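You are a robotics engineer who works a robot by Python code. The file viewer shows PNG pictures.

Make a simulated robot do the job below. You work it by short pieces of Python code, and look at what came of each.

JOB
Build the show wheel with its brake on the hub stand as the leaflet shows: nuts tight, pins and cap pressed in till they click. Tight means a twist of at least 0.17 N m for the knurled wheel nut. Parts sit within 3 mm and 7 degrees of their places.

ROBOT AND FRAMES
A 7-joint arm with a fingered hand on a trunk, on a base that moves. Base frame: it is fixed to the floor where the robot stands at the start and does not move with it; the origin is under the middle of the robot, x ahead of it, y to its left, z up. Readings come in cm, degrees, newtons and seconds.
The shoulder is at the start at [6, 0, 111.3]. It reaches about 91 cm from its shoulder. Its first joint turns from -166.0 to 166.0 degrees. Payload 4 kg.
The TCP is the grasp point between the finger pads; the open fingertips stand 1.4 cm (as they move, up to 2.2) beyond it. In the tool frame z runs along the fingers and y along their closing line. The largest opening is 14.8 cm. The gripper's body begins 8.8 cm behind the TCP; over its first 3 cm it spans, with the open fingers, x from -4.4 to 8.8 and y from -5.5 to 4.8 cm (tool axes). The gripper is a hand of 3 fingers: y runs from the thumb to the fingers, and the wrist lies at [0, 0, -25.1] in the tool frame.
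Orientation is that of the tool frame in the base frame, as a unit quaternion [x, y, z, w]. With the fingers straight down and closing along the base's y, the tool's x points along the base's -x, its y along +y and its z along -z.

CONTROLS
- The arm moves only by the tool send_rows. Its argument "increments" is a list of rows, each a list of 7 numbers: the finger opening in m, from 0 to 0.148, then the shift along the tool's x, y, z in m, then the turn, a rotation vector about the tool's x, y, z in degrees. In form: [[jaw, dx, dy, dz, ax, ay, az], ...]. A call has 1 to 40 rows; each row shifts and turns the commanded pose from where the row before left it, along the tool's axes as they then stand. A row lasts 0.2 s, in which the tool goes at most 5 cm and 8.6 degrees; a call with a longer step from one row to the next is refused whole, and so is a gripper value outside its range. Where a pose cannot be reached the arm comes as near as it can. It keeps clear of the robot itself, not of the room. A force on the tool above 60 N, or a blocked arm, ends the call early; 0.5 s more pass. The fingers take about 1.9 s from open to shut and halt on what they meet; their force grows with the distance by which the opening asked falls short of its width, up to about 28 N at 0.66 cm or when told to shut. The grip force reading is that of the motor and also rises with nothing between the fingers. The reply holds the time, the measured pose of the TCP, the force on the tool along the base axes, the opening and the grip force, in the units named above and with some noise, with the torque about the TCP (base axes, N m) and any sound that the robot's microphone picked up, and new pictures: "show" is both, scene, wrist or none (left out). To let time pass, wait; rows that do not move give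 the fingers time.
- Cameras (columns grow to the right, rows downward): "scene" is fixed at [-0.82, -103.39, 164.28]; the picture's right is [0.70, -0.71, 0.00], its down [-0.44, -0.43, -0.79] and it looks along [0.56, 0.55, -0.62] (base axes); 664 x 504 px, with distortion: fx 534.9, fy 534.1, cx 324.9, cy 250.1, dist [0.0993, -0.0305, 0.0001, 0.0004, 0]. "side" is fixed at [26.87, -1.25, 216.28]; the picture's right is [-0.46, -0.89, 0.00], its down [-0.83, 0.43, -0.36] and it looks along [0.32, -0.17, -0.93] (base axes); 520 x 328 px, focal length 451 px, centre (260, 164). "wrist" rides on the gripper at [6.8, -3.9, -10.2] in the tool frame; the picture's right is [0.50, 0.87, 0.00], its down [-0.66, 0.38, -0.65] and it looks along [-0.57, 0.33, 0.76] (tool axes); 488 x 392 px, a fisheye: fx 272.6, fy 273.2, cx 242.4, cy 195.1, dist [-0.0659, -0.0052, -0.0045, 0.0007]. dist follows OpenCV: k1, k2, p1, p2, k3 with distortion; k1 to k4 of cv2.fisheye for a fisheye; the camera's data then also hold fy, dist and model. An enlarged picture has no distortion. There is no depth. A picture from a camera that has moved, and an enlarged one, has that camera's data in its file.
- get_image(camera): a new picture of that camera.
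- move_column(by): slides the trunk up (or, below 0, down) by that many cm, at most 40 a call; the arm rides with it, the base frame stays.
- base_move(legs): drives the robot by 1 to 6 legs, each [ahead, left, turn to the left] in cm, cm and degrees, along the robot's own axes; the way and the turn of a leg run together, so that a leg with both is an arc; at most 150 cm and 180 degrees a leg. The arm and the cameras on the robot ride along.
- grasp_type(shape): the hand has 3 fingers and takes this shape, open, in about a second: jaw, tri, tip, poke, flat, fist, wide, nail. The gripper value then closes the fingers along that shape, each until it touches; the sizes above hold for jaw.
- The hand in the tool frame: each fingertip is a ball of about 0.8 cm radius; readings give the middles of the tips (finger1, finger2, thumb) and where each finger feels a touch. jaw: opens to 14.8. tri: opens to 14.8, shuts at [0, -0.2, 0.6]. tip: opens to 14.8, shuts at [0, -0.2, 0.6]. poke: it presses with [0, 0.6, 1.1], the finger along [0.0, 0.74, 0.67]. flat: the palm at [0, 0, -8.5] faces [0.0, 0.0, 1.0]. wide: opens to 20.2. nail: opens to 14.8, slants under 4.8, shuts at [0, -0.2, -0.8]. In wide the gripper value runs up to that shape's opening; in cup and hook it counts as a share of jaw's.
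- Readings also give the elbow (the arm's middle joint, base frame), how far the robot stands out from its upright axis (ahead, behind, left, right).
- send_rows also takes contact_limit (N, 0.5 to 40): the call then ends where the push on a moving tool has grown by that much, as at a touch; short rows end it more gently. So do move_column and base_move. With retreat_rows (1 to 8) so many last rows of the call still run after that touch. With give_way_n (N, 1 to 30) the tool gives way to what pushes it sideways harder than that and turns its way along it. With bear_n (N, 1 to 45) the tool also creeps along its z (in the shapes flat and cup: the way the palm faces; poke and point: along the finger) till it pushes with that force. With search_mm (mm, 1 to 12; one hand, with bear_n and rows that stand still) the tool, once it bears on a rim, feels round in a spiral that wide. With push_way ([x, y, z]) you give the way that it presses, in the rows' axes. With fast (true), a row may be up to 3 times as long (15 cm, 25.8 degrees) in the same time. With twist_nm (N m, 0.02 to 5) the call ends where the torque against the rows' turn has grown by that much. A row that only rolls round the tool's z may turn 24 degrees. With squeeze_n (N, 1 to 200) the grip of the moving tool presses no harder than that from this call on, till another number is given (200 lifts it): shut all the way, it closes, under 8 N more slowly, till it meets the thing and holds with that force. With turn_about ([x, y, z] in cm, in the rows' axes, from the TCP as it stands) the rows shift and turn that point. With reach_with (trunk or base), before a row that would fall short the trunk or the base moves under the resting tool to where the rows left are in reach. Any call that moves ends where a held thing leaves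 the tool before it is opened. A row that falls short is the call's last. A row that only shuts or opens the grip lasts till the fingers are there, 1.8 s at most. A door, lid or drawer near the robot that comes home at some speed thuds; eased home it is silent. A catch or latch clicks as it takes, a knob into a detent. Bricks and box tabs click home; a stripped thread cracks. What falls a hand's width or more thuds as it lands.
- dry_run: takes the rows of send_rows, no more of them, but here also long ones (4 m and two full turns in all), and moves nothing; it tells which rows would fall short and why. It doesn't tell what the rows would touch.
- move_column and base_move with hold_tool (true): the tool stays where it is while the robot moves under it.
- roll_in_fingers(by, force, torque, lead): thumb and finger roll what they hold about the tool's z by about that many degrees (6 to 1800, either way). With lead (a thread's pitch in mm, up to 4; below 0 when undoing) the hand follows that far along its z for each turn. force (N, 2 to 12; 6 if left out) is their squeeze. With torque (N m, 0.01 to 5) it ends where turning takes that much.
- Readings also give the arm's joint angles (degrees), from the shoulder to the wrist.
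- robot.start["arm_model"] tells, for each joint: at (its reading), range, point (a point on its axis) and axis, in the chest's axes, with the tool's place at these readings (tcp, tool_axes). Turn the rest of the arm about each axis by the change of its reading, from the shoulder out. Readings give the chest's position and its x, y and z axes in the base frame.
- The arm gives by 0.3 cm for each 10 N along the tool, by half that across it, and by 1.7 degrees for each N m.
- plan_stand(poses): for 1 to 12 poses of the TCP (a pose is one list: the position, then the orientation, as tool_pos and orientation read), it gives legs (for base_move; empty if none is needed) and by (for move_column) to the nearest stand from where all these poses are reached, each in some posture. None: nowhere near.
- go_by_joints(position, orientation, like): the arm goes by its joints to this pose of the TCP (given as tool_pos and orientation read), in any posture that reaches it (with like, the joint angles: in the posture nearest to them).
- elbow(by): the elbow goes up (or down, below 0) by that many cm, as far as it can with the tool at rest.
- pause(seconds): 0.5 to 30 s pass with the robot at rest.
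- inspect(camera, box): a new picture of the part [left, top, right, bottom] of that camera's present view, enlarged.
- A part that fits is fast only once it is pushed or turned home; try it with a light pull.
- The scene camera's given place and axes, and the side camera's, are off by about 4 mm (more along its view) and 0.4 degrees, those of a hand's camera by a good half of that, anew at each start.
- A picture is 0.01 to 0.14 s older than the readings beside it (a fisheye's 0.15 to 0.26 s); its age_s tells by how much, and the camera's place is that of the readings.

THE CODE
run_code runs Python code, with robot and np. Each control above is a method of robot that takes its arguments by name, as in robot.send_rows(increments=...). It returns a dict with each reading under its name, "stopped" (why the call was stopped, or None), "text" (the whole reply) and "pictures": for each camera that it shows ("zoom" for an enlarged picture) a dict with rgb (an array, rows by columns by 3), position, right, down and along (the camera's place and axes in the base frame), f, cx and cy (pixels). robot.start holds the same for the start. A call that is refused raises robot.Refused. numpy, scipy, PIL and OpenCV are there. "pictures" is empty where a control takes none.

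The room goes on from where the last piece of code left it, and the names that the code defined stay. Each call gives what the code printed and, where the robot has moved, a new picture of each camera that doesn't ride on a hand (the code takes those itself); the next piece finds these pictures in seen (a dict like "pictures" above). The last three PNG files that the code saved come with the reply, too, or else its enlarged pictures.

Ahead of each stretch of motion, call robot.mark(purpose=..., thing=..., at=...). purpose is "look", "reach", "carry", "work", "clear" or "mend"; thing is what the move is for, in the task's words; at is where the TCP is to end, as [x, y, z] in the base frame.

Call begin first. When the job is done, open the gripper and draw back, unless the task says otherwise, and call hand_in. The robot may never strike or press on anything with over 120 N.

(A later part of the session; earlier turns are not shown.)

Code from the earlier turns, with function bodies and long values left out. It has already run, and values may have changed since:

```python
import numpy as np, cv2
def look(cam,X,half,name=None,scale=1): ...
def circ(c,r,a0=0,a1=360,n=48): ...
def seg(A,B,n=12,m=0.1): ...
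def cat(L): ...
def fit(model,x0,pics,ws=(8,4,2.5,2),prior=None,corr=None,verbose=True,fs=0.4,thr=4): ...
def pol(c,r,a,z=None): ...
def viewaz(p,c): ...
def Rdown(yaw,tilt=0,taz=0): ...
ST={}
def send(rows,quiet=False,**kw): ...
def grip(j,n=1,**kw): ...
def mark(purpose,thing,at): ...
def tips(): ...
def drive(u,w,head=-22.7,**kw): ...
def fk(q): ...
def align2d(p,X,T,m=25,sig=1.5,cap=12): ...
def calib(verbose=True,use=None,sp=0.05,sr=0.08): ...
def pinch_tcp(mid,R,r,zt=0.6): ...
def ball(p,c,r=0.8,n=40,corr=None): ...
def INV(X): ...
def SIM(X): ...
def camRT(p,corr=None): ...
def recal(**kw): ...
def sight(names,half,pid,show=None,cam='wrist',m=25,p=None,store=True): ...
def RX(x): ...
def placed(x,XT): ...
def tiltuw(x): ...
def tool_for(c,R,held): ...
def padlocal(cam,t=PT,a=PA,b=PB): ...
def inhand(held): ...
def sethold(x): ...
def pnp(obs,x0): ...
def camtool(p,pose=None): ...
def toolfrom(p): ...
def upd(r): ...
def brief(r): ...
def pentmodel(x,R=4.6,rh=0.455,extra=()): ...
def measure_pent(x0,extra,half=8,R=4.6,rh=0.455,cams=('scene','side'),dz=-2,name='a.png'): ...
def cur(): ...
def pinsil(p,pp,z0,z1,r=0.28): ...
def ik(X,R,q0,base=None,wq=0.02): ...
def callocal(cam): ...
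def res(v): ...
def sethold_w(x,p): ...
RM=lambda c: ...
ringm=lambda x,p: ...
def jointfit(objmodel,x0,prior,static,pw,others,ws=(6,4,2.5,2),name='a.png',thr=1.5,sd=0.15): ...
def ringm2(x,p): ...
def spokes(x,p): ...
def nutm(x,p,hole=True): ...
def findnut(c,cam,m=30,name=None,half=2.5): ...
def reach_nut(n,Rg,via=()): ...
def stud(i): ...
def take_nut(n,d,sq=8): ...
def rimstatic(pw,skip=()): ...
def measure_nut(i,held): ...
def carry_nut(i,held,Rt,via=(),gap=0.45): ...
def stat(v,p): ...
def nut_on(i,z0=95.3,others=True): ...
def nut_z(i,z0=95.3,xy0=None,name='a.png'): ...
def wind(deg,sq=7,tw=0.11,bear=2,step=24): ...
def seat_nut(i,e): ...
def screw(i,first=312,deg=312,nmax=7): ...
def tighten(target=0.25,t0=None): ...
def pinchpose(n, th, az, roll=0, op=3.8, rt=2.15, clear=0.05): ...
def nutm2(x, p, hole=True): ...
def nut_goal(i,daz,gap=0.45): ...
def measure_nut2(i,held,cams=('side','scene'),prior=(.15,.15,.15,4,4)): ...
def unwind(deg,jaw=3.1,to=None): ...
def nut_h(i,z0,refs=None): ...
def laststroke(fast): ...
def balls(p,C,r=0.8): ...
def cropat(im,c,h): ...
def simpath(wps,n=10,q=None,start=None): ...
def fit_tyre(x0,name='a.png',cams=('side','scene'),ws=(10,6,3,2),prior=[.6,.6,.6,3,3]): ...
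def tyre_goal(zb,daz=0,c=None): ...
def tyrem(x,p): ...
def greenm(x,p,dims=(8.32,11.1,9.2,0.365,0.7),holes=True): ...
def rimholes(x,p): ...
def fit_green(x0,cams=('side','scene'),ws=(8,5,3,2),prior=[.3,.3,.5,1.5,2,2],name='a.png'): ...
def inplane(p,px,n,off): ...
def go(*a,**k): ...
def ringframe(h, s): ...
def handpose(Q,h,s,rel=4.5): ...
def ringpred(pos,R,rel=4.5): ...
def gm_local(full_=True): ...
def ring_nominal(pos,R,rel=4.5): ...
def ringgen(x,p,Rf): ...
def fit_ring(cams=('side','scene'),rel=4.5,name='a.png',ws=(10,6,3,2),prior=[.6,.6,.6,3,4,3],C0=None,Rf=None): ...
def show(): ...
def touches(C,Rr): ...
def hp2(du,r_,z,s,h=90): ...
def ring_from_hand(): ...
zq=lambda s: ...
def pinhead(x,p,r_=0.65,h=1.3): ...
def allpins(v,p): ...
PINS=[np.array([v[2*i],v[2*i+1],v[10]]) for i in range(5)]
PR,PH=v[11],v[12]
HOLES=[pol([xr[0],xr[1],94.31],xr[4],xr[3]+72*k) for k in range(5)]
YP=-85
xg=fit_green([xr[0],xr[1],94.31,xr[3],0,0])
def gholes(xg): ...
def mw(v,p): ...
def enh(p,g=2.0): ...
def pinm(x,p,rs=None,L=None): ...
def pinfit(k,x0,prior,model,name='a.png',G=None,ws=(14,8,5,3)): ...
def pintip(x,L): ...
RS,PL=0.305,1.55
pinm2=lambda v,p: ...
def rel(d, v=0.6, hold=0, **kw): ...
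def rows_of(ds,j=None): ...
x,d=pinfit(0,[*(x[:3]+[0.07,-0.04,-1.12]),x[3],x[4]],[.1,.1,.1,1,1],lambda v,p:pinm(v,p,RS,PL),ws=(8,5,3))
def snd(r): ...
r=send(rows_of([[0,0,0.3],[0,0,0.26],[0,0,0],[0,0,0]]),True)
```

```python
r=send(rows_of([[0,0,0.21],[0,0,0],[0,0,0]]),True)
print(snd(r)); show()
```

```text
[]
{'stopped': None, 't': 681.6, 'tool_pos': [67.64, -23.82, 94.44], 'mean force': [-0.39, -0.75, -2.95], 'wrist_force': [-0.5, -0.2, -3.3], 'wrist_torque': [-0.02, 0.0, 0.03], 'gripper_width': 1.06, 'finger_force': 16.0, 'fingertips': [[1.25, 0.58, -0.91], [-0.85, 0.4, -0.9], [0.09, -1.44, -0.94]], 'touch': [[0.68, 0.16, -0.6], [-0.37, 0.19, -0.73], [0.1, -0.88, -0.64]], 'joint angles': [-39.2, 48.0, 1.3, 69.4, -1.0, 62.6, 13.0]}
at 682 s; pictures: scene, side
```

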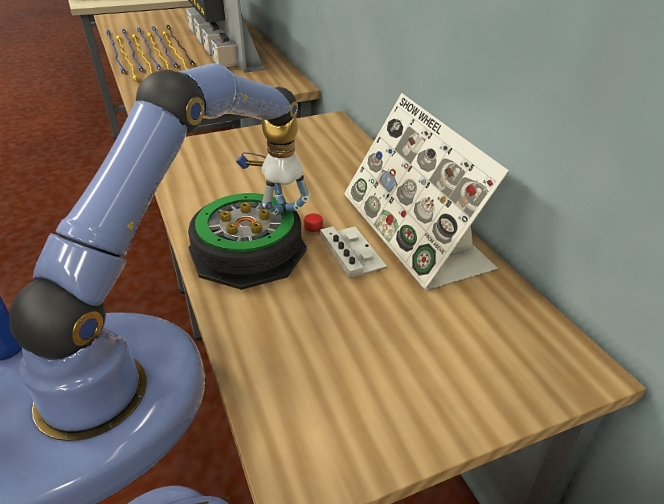

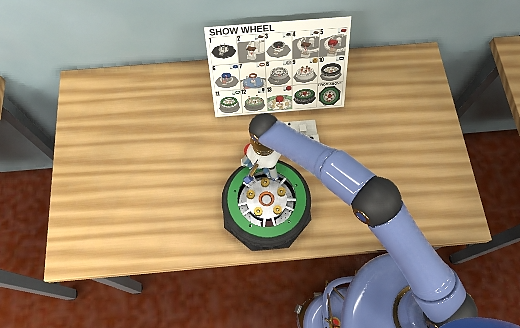

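```python
def release_and_fetch(i,name):
    mark('clear',name,np.array(ST['tool_pos'])+[0,0,2.5])
    r=grip(2.2,1,quiet=True)
    pos,R=cur()
    gp=np.r_[PINS[i][:2],87.45]
    mark('reach','pin %d'%(i+1),gp)
    mid=np.r_[gp[:2]*0.8+pos[:2]*0.2,96.5]
    W=[(np.r_[pos[:2],97.2],R,2.2),(mid,Rdown(YP),2.5),(gp+[0,0,5],Rdown(YP),2.6),(gp+[0,0,1.7],Rdown(YP),2.6)]
    r=go(W,v=3.0,w=8,blend=1.0,hold=2,quiet=True)
    pos,R=cur(); print('hover err',pos-gp)
    return gp
gp=release_and_fetch(1,'pin 1')
xg=fit_green(xg); GH=gholes(xg)
for k,(a,b) in enumerate(zip(GH,HOLES)): print(k,np.round(a-b,3)[:2],round(np.linalg.norm(a-b),3))
P=[look('scene',HOLES[0],3),look('side',HOLES[0],4)]
xp=fit(lambda v,p:pinhead(v,p,PR,PH),HOLES[0]+[0,0,PH],P,ws=(6,4,2.5),prior=[.2,.2,.2],thr=2); print('pin 1 top',xp,xp-HOLES[0])
```

```text
hover err [-0.016 -0.005  1.619]
[ 58.998 -20.212  94.303 -22.017   0.008   0.038] [('side', 198, 210, 0.23), ('scene', 201, 210, 0.22)]
0 [-0.003  0.047] 0.047
1 [-0.098  0.023] 0.1
2 [-0.104 -0.075] 0.128
3 [-0.013 -0.111] 0.112
4 [ 0.05  -0.036] 0.061
[ 67.546 -23.698  95.573] [('scene', 50, 50, 0.09), ('side', 50, 50, 0.11)]
pin 1 top [ 67.546 -23.698  95.573] [0.01  0.013 1.263]
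at 685 s; pictures: scene, side, a.png
```

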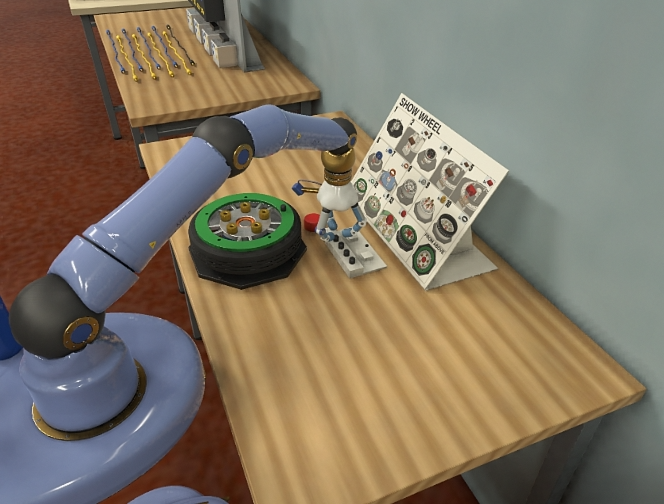

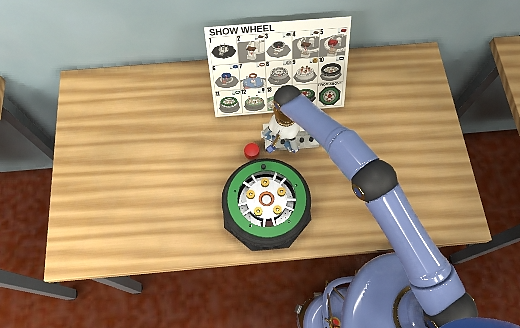

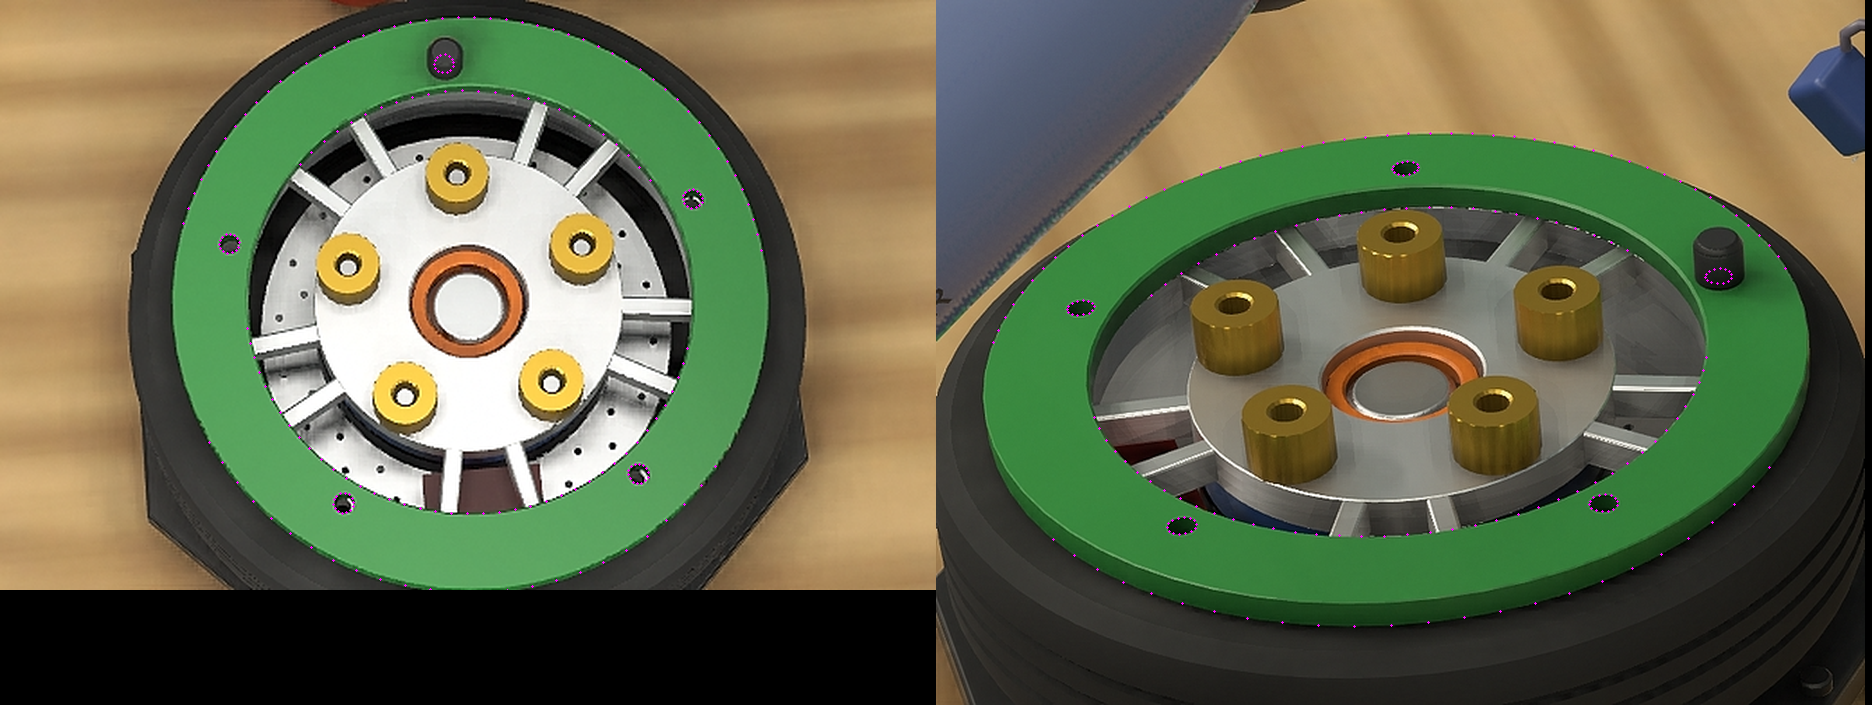

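```python
YH={0:-85,1:-92,2:-118,3:-85,4:-105}
def pick_and_bring(i,k,gp):
    name='pin %d'%(i+1)
    r=go([(gp,Rdown(YP),2.6)],v=1.0,hold=0,quiet=True)
    r=grip(0,3,quiet=True,squeeze_n=16)
    tch=ST.get('touch'); print(ST['tool_pos'],ST['gripper_width'],ST['finger_force'],tch)
    assert tch and all(t is not None for t in tch)
    pos,R=cur()
    pin_in=R.inv().apply(PINS[i]-[0,0,PH]-pos); print('head bottom in hand',pin_in)
    R2=Rdown(YH[k]-YP+0)*Rdown(0).inv()*R
    tgt=GH[k]*0.6+HOLES[k]*0.4
    hv=tgt+[0,0,PL+0.6]-R2.apply(pin_in)
    mark('carry',name,hv)
    r=go([(pos+[0,0,2.0],R)],v=1.0,quiet=True)
    dirv=(hv-pos)[:2]; dirv/=np.linalg.norm(dirv)
    W=[(pos+[0,0,7.5],R),(np.r_[pos[:2]+dirv*4.5,99.2],R),(np.r_[hv[:2]-dirv*1.5,99.0],R2),(hv+[0,0,0.8],R2),(hv,R2)]
    r=go(W,v=2.8,w=7,blend=1.2,hold=3,quiet=True); print(ST['tool_pos'],ST['touch'],ST['finger_force'])
    pos,R=cur(); hb=pos+R.apply(pin_in)
    x,d=pinfit(k,[*hb,0,0],[.2,.2,.15,2,2],pinm2)
    print('tip-green',pintip(x,PL)-GH[k],'tip-rim',pintip(x,PL)-HOLES[k],'tilt',x[3:5])
    return x
x=pick_and_bring(1,1,gp)
```

```text
[74.49, -34.33, 87.44] 1.01 11.2 [[0.7, 0.32, -0.67], [-0.58, 0.27, -0.84], [0.08, -0.67, -0.82]]
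head bottom in hand [ 0.101 -0.056  0.116]
[64.88, -13.52, 96.62] [[0.75, 0.25, -0.82], [-0.51, 0.25, -0.77], [0.07, -0.69, -0.74]] 11.3
[ 64.988 -13.365  96.542  -0.603   0.65   -0.077   0.116  -0.112  -0.002   0.003   0.   ] [('wrist', 65, 66, 0.21), ('scene', 62, 62, 0.14)]
tip-green [ 0.052 -0.221  0.682] tip-rim [-0.045 -0.198  0.682] tilt [-0.603  0.65 ]
at 693 s; pictures: scene, side, a.png
```

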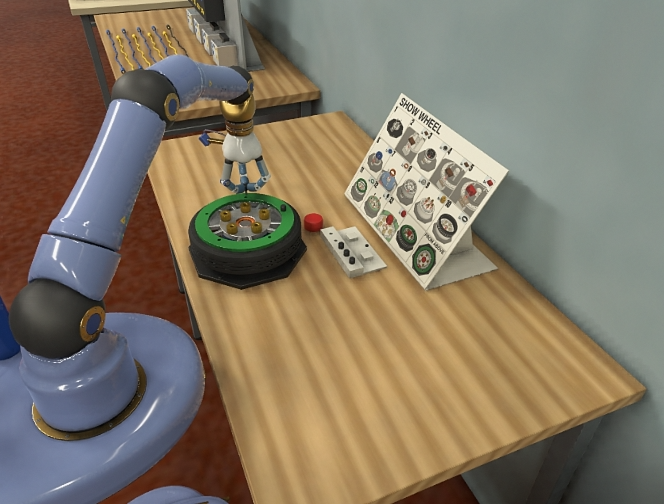

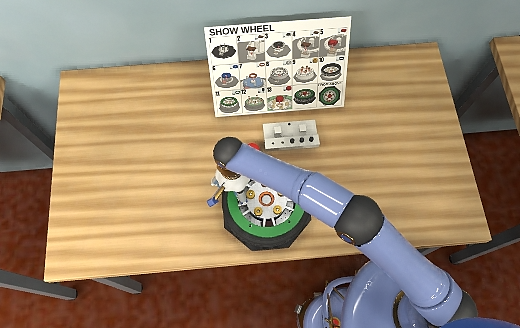

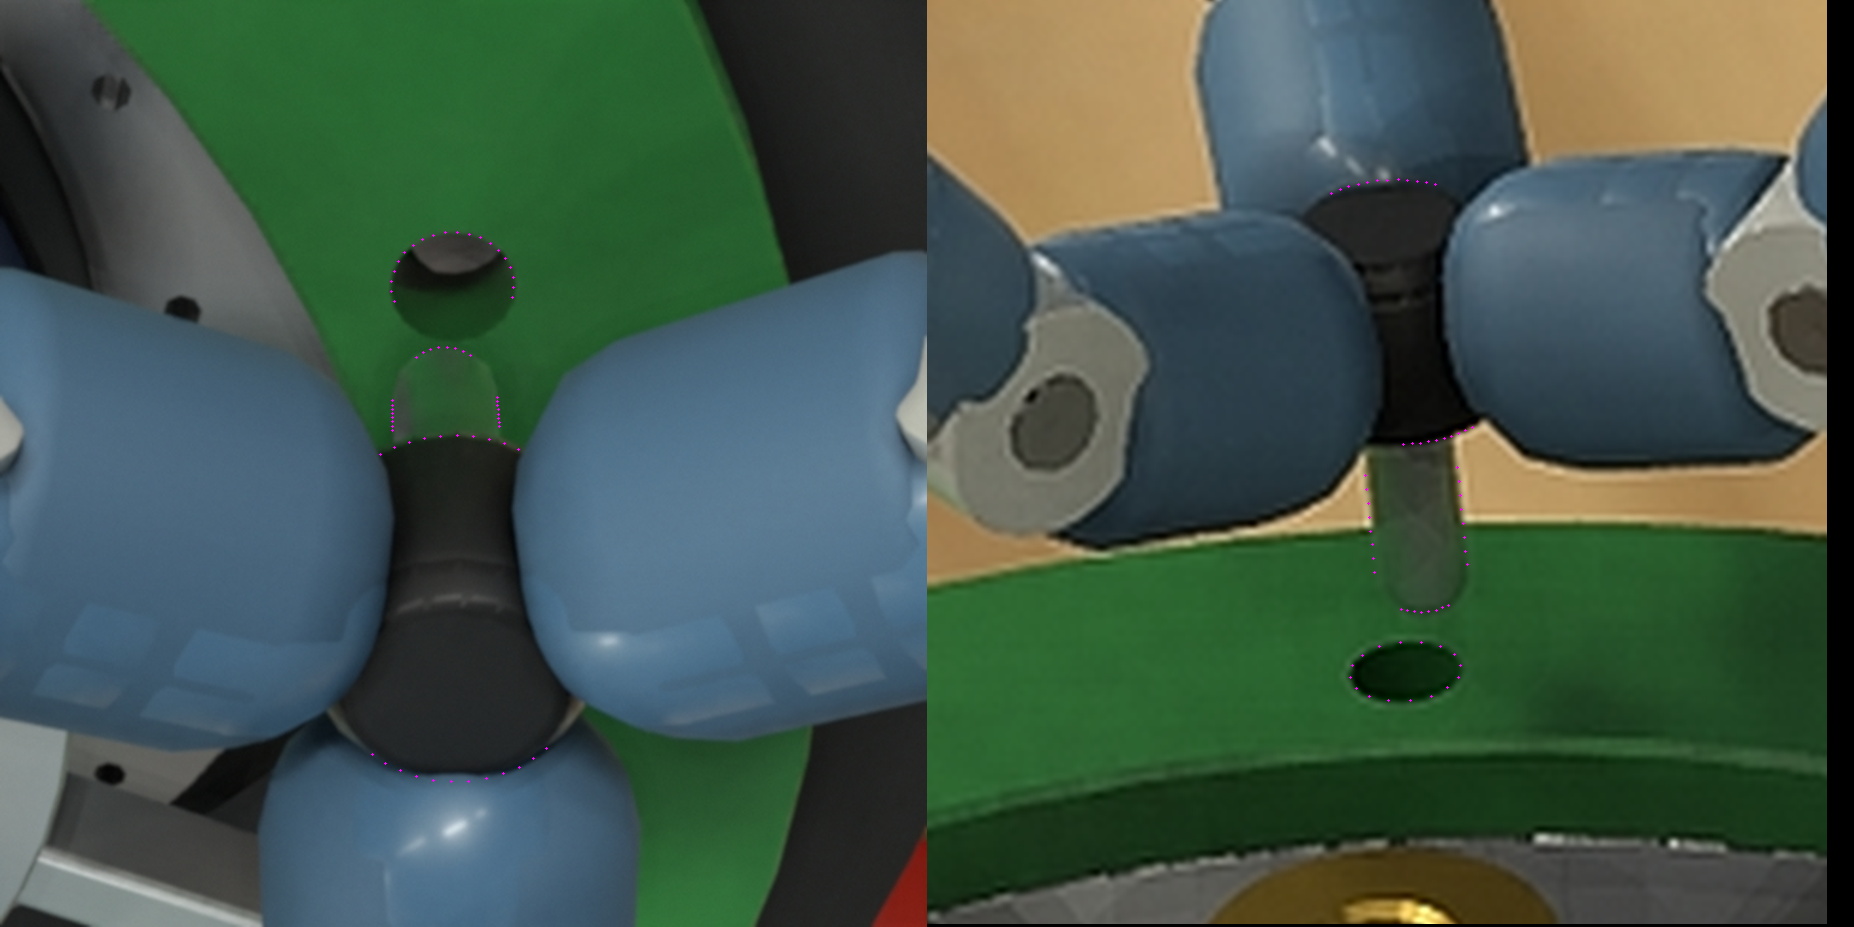

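```python
def approach(i,k,x):
    tgt=GH[k]*0.6+HOLES[k]*0.4
    tip=pintip(x,PL); dv=np.r_[(tgt-tip)[:2],94.31+0.2-tip[2]]
    mark('carry','pin %d'%(i+1),np.array(ST['tool_pos'])+dv)
    r=rel(dv,0.4,hold=2)
    x,d=pinfit(k,[*(x[:3]+dv),x[3],x[4]],[.1,.1,.1,1,1],pinm2,ws=(8,5,3))
    print('tip-green',pintip(x,PL)-GH[k],'tip-rim',pintip(x,PL)-HOLES[k],ST['tool_pos'])
    return x
x=approach(1,1,x)
```

```text
[ 64.972 -13.116  96.086  -0.683   0.965   0.061  -0.089  -0.002  -0.004   0.007  -0.005] [('wrist', 64, 66, 0.23), ('scene', 62, 62, 0.16)]
tip-green [0.027 0.027 0.227] tip-rim [-0.07   0.05   0.227] [64.87, -13.23, 96.09]
at 694 s; pictures: scene, side, a.png
```

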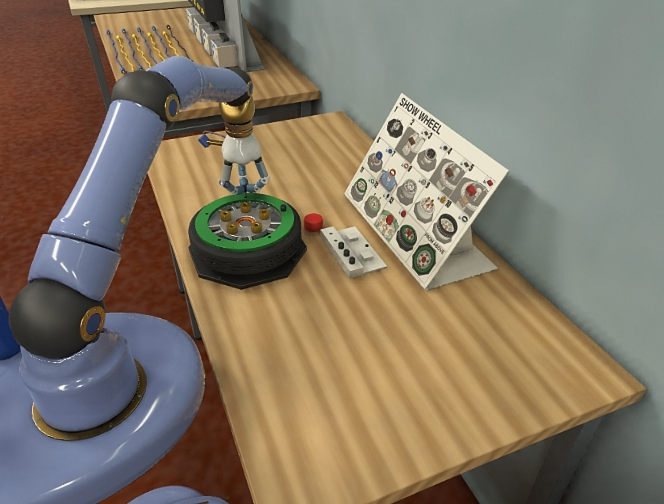

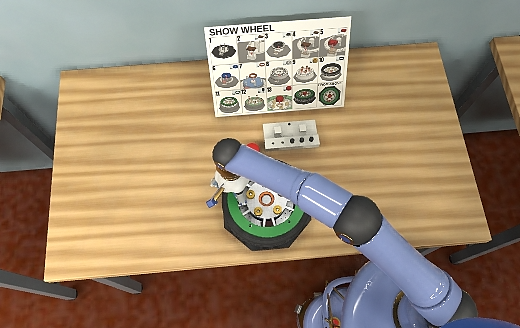

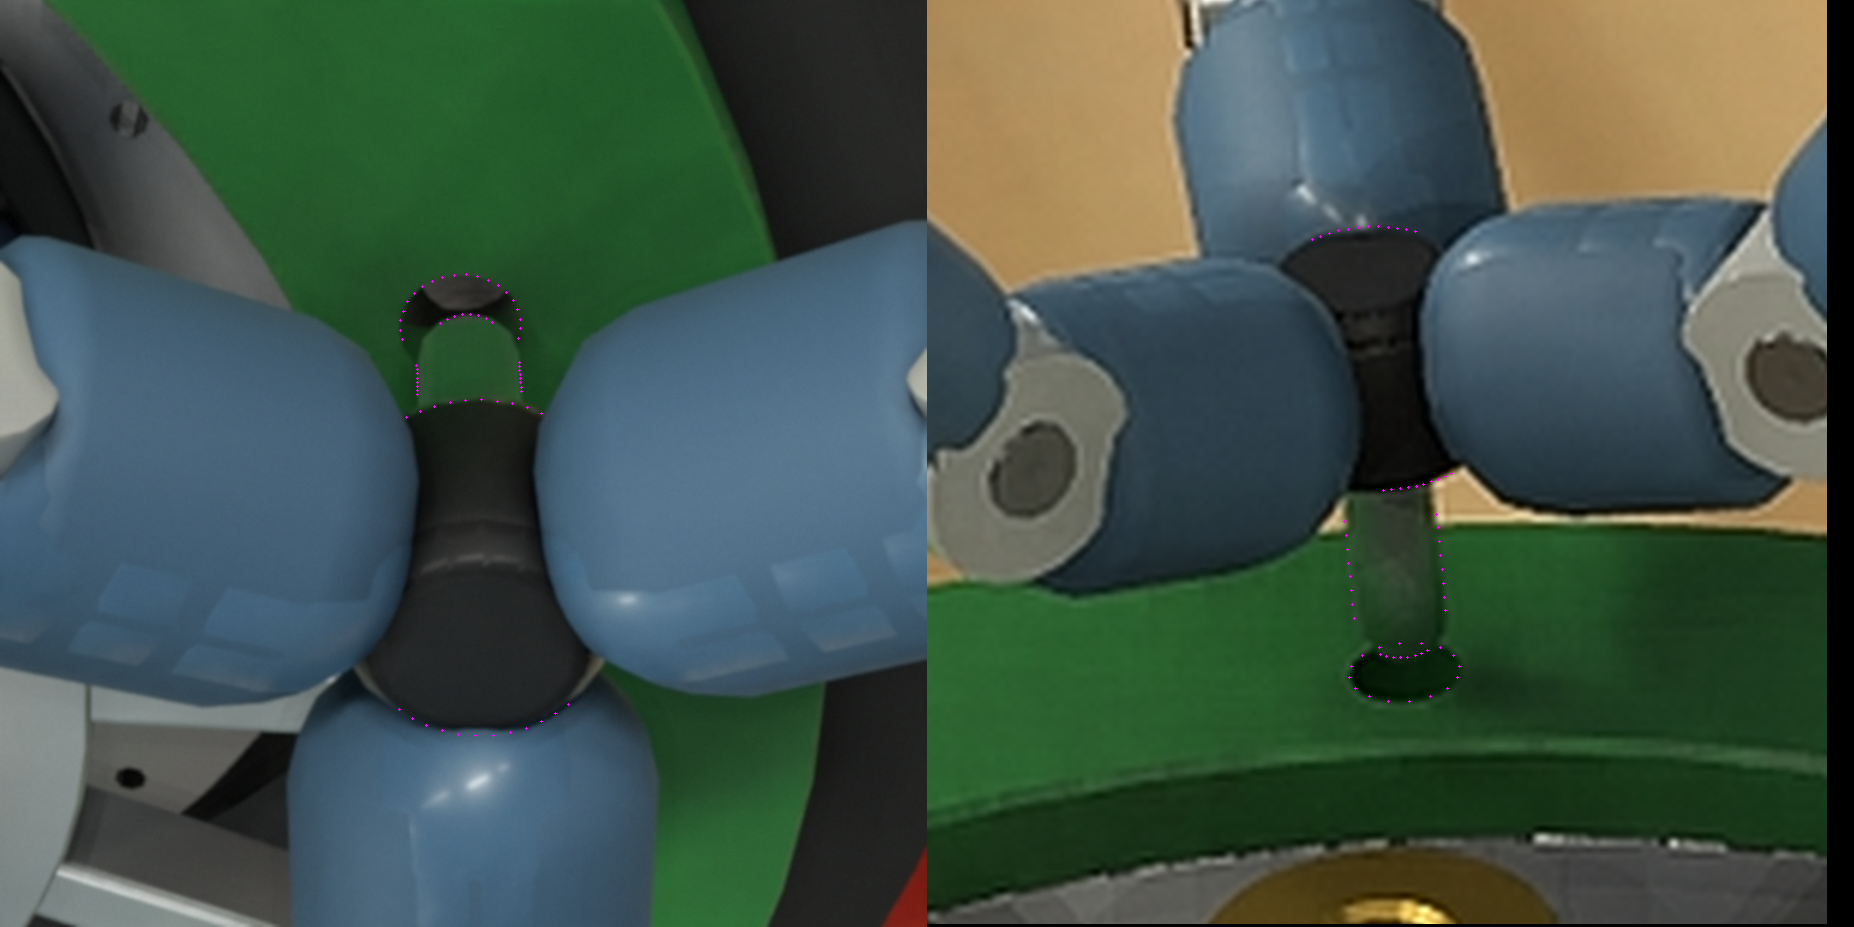

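```python
def insert(i,k,x,force=14):
    tip=pintip(x,PL); z0=np.mean([ST['tool_pos'][2],cur()[0][2]]); z_home=z0-(x[2]-94.30)
    mark('work','pin %d'%(i+1),[*ST['tool_pos'][:2],z_home])
    a=(GH[k]*0.6+HOLES[k]*0.4-tip)[:2]; b=(HOLES[k]-tip)[:2]-a
    dz=x[2]-94.30-0.42; h=tip[2]-94.30
    ds=[[*a,-h*0.5],[0,0,-h*0.5-0.15],[0,0,-0.25],[*(b*0.6),-0.15],[*(b*0.4),-0.1]]
    rest=dz-h-0.65
    ds+=[[0,0,-rest/2]]*2
    r=send(rows_of(ds),True,contact_limit=6)
    print(snd(r),'above home',round(ST['tool_pos'][2]-z_home,2),ST['wrist_force'])
    if r['stopped']: return None
    r=send(rows_of([[0,0,0]]*7),True,bear_n=force)
    print(snd(r),'above home',round(ST['tool_pos'][2]-z_home,2),ST['wrist_force'])
    if 'snap' not in str(r.get('heard')): return None
    up=(ST['wrist_force'][2]+3.0)/21.5
    r=send(rows_of([[0,0,up*0.6],[0,0,up*0.4],[0,0,0],[0,0,0]]),True)
    print('pull',snd(r),'above home',round(ST['tool_pos'][2]-z_home,2),ST['mean force'])
    return z_home
zh=insert(1,1,x)
```

```text
["stopped in row 7: the force on the tool changed by as much as was asked; the commanded pose now lies on the row's line, as far along as the tool got"] above home 0.55 [-0.4, -1.8, 0.9]
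at 696 s; pictures: scene, side
```

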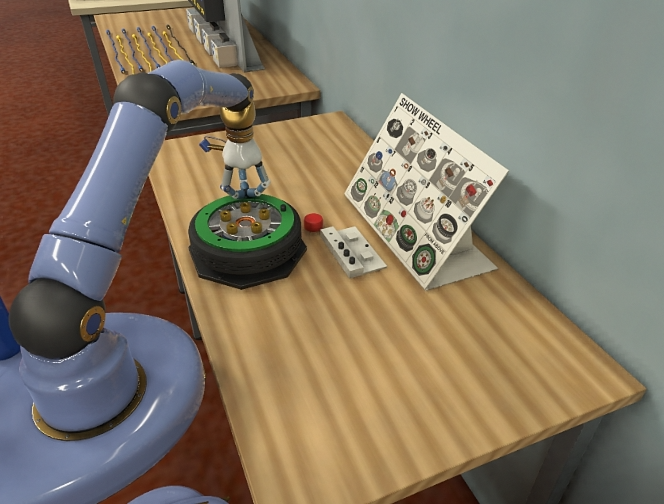

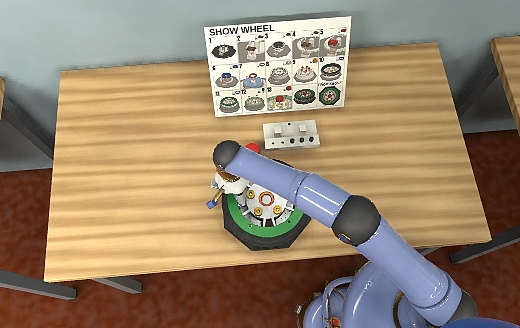

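```python
z_home=ST['tool_pos'][2]-0.55
def press(z_home,force=14):
    r=send(rows_of([[0,0,0]]*7),True,bear_n=force)
    print(snd(r),'above home',round(ST['tool_pos'][2]-z_home,2),ST['wrist_force'],ST['touch'])
    if 'snap' not in str(r.get('heard')): return False
    up=(ST['wrist_force'][2]+3.0)/21.5
    r=send(rows_of([[0,0,up*0.6],[0,0,up*0.4],[0,0,0],[0,0,0]]),True)
    print('pull',snd(r),'above home',round(ST['tool_pos'][2]-z_home,2),ST['mean force'])
    return True
ok=press(z_home)
```

```text
['heard: snap'] above home -0.09 [-0.3, -4.6, 10.9] [[0.72, 0.3, -0.66], [-0.43, 0.26, -0.47], [0.18, -0.86, -0.61]]
pull [] above home 0.06 [0.8, -2.26, -1.09]
at 698 s; pictures: scene, side
```

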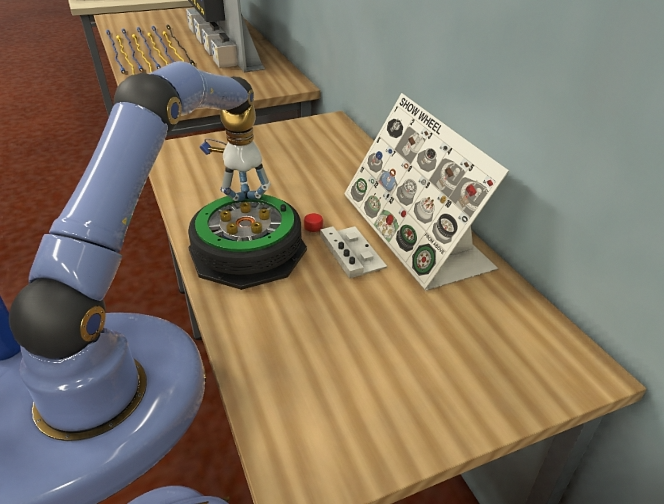

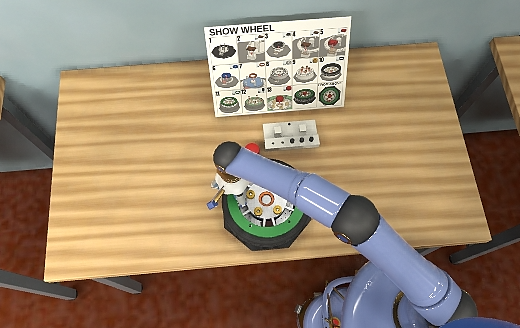

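```python
r=send(rows_of([[0,0,0.12],[0,0,0],[0,0,0]]),True)
print('pull',snd(r),round(ST['tool_pos'][2]-z_home,2),ST['mean force'])
def check_pins(ks):
    for k in ks:
        P=[look('scene',HOLES[k],3),look('side',HOLES[k],4)]
        xp=fit(lambda v,p:pinhead(v,p,PR,PH),HOLES[k]+[0,0,PH],P,ws=(6,4,2.5),prior=[.2,.2,.2],thr=2); print('pin at hole',k,xp-HOLES[k])
def ringcheck():
    global xg,GH
    xg=fit_green(xg); GH=gholes(xg)
    for k,(a,b) in enumerate(zip(GH,HOLES)): print(k,np.round(a-b,3)[:2],round(np.linalg.norm(a-b),3))
if ST['mean force'][2]<-2 and ST['tool_pos'][2]-z_home<0.25:
    gp=release_and_fetch(2,'pin 2'); check_pins([0,1]); ringcheck()
```

```text
pull [] 0.09 [-0.33, -3.72, -3.21]
hover err [0.037 0.03  1.921]
[ 67.549 -23.69   95.573] [('scene', 50, 50, 0.13), ('side', 50, 50, 0.07)]
pin at hole 0 [0.013 0.02  1.263]
[ 65.011 -13.138  95.589] [('scene', 50, 50, 0.07), ('side', 50, 50, 0.16)]
pin at hole 1 [-0.005  0.046  1.279]
[ 59.006 -20.207  94.302 -22.015  -0.004   0.037] [('side', 190, 210, 0.27), ('scene', 189, 210, 0.24)]
0 [0.006 0.052] 0.053
1 [-0.09   0.028] 0.094
2 [-0.096 -0.07 ] 0.119
3 [-0.005 -0.107] 0.107
4 [ 0.058 -0.031] 0.066
at 704 s; pictures: scene, side, a.png
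```

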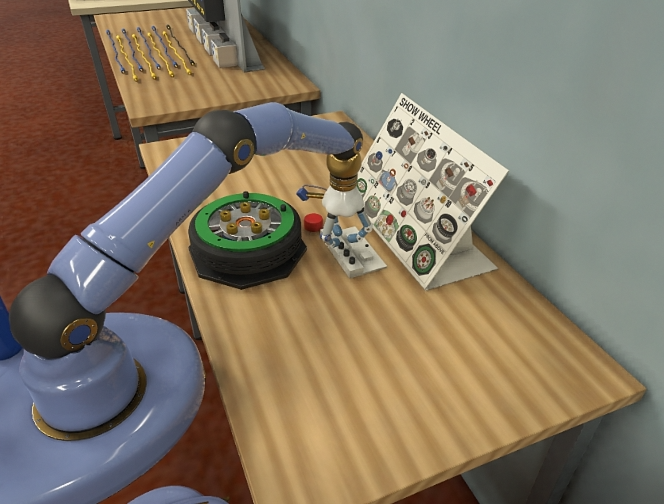

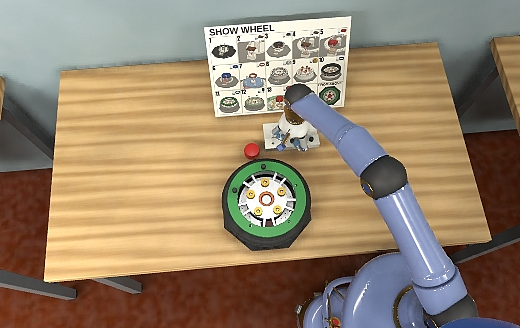

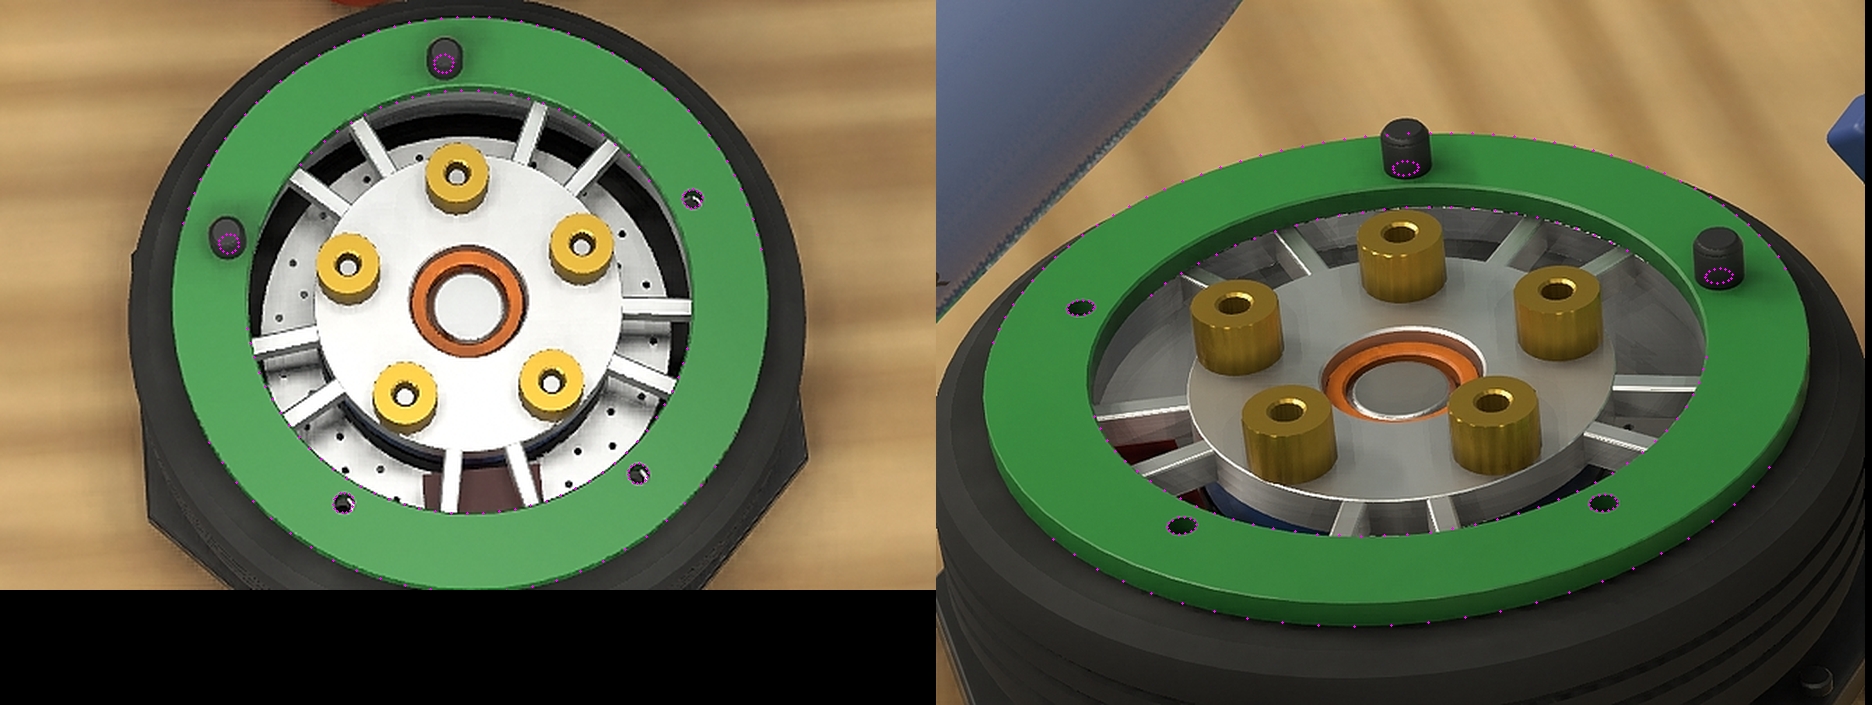

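```python
x=pick_and_bring(2,2,gp)
```

```text
[73.18, -36.9, 87.35] 1.11 11.4 [[0.49, 0.33, -0.76], [-0.56, 0.48, -0.79], [-0.02, -0.66, -0.86]]
head bottom in hand [-0.093  0.09   0.162]
[54.11, -12.28, 96.64] [[0.58, 0.32, -0.84], [-0.67, 0.38, -0.77], [-0.05, -0.78, -0.91]] 11.0
[ 54.081 -12.465  96.289   0.954   0.009  -0.025   0.087   0.115  -0.012   0.007  -0.   ] [('wrist', 61, 66, 0.22), ('scene', 55, 62, 0.5)]
tip-green [-0.048 -0.041  0.43 ] tip-rim [-0.144 -0.112  0.43 ] tilt [0.954 0.009]
at 712 s; pictures: scene, side, a.png
```

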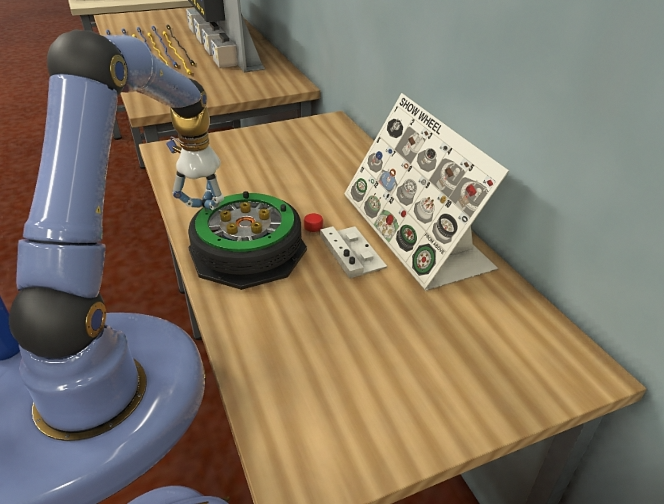

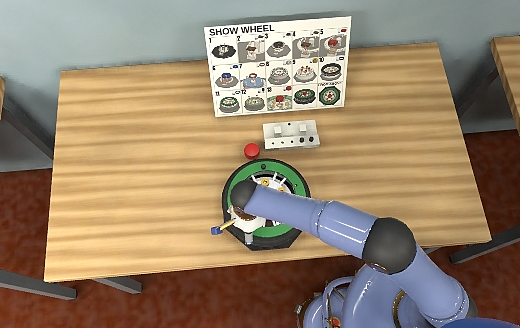

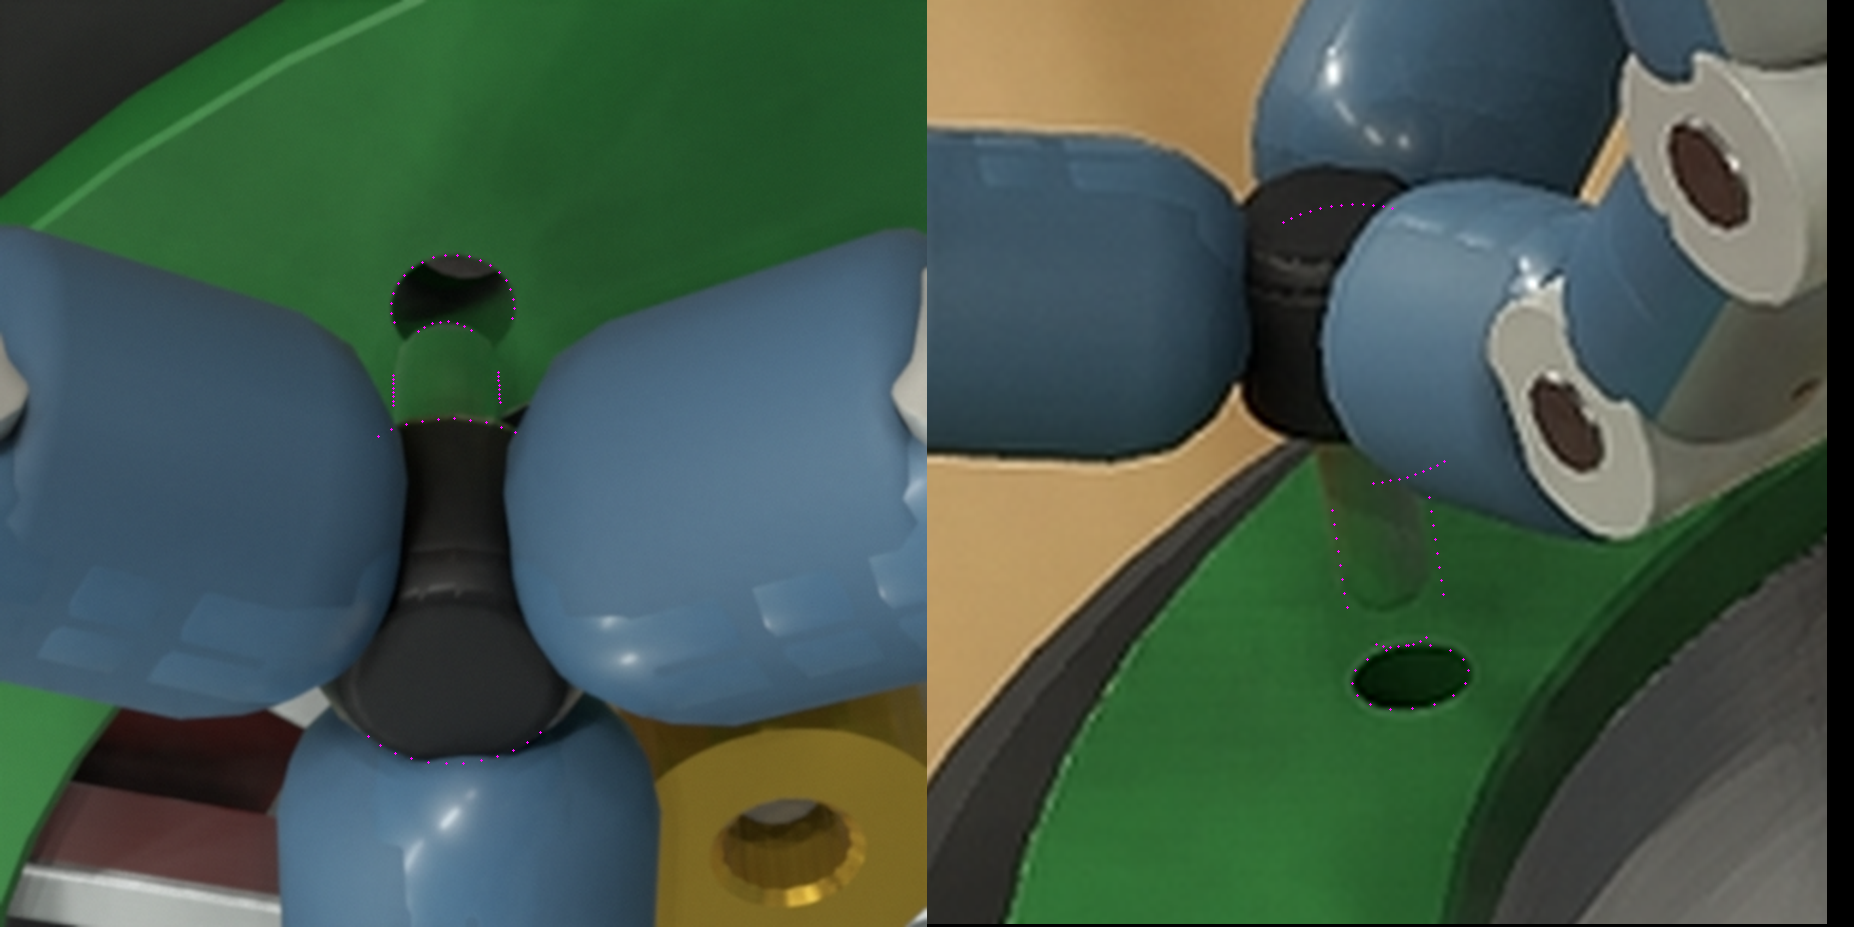

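```python
def pinm(x,p,rs=None,L=None):
    a=viewaz(p,x); w=p['cam']=='wrist'; z0=-1.05 if w else -0.6
    b0,b1=(-30,30) if w else pinm.arc
    Ls=[seg(pol([0,0,z0],rs,a+90),pol([0,0,-L+0.2],rs,a+90),8,0),seg(pol([0,0,z0],rs,a-90),pol([0,0,-L+0.2],rs,a-90),8,0),
        circ([0,0,-L],rs-0.08,a-50,a+50,n=8),circ([0,0,0.02],PR,a+b0,a+b1,n=10),
        circ([0,0,PH],PR-0.15,a+(125 if w else 140),a+(235 if w else 220),n=12)]
    return placed([x[0],x[1],x[2],0,x[3],x[4]],cat(Ls))
pinm.arc=(-55,-3)
x,d=pinfit(2,[x[0]-0.01,x[1]+0.15,x[2]+0.21,0,0],[.2,.2,.15,2,2],pinm2,ws=(6,4,3))
print('tip-green',pintip(x,PL)-GH[2],'tip-rim',pintip(x,PL)-HOLES[2],'tilt',x[3:5])
```

```text
[ 54.07  -12.309  96.521   0.551  -0.235  -0.024   0.037   0.034   0.004  -0.012   0.011] [('wrist', 63, 66, 0.27), ('scene', 62, 62, 0.25)]
tip-green [-0.052  0.104  0.661] tip-rim [-0.148  0.033  0.661] tilt [ 0.551 -0.235]
at 712 s; pictures: a.png
```

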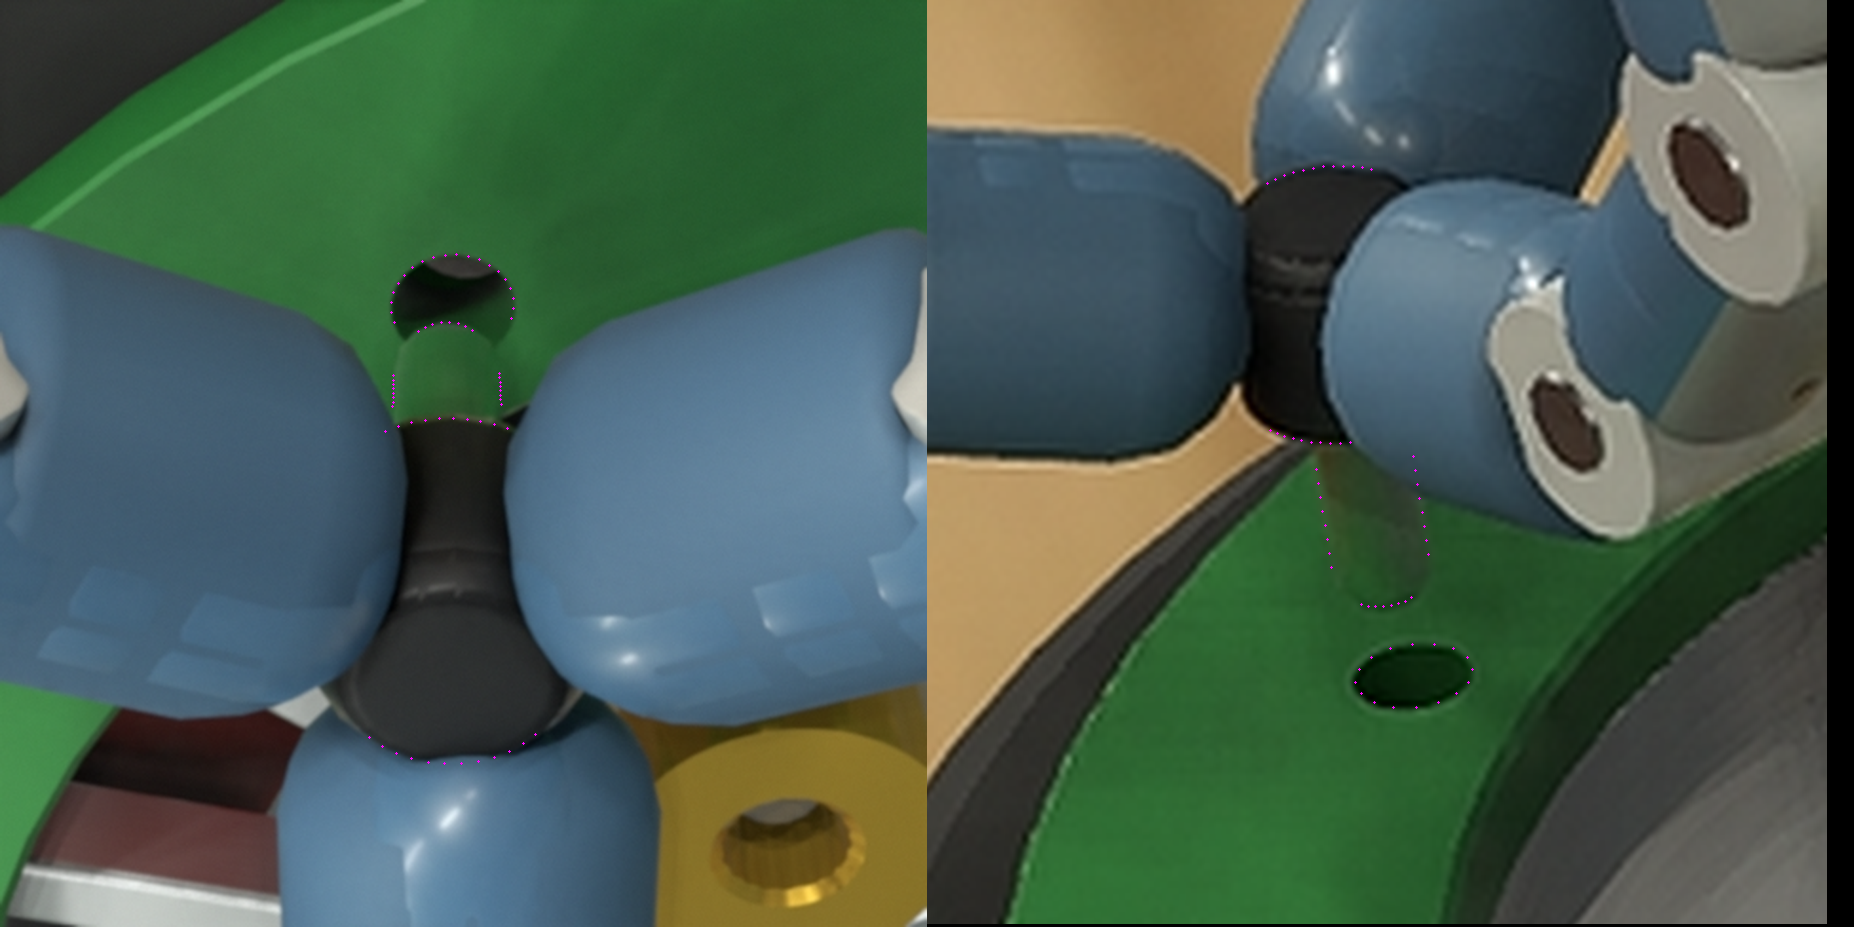

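```python
def insert(i,k,x,force=14):
    tip=pintip(x,PL); z0=np.mean([ST['tool_pos'][2],cur()[0][2]]); z_home=z0-(x[2]-94.30)
    mark('work','pin %d'%(i+1),[*ST['tool_pos'][:2],z_home])
    a=(GH[k]*0.6+HOLES[k]*0.4-tip)[:2]; b=(HOLES[k]-tip)[:2]-a
    h=tip[2]-94.30
    ds=[[*a,-h*0.4],[0,0,-h*0.4],[0,0,-h*0.2-0.15],[0,0,-0.25],[*(b*0.6),-0.15],[*(b*0.4),-0.12],[0,0,-0.15],[0,0,-0.15]]
    r=send(rows_of(ds),True,contact_limit=6)
    ah=ST['tool_pos'][2]-z_home
    print(snd(r),'above home',round(ah,2),ST['wrist_force'])
    if ah>0.7 or (r['stopped'] and ah>0.62): return z_home,False
    r=send(rows_of([[0,0,0]]*7),True,bear_n=force)
    print(snd(r),'above home',round(ST['tool_pos'][2]-z_home,2),ST['wrist_force'])
    if 'snap' not in str(r.get('heard')): return z_home,False
    up=(ST['wrist_force'][2]+3.0)/19.
    r=send(rows_of([[0,0,up*0.6],[0,0,up*0.4],[0,0,0],[0,0,0]]),True)
    print('pull',snd(r),'above home',round(ST['tool_pos'][2]-z_home,2),ST['mean force'])
    return z_home,(ST['mean force'][2]<-1.8 and ST['tool_pos'][2]-z_home<0.25)
z_home,ok=insert(2,2,x); print(ok)
```

```text
[] above home 0.67 [1.3, 1.8, 3.9]
['heard: snap'] above home -0.07 [1.5, 0.2, 8.6]
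pull [] above home 0.13 [2.06, 1.14, -3.55]
True
at 717 s; pictures: scene, side
```

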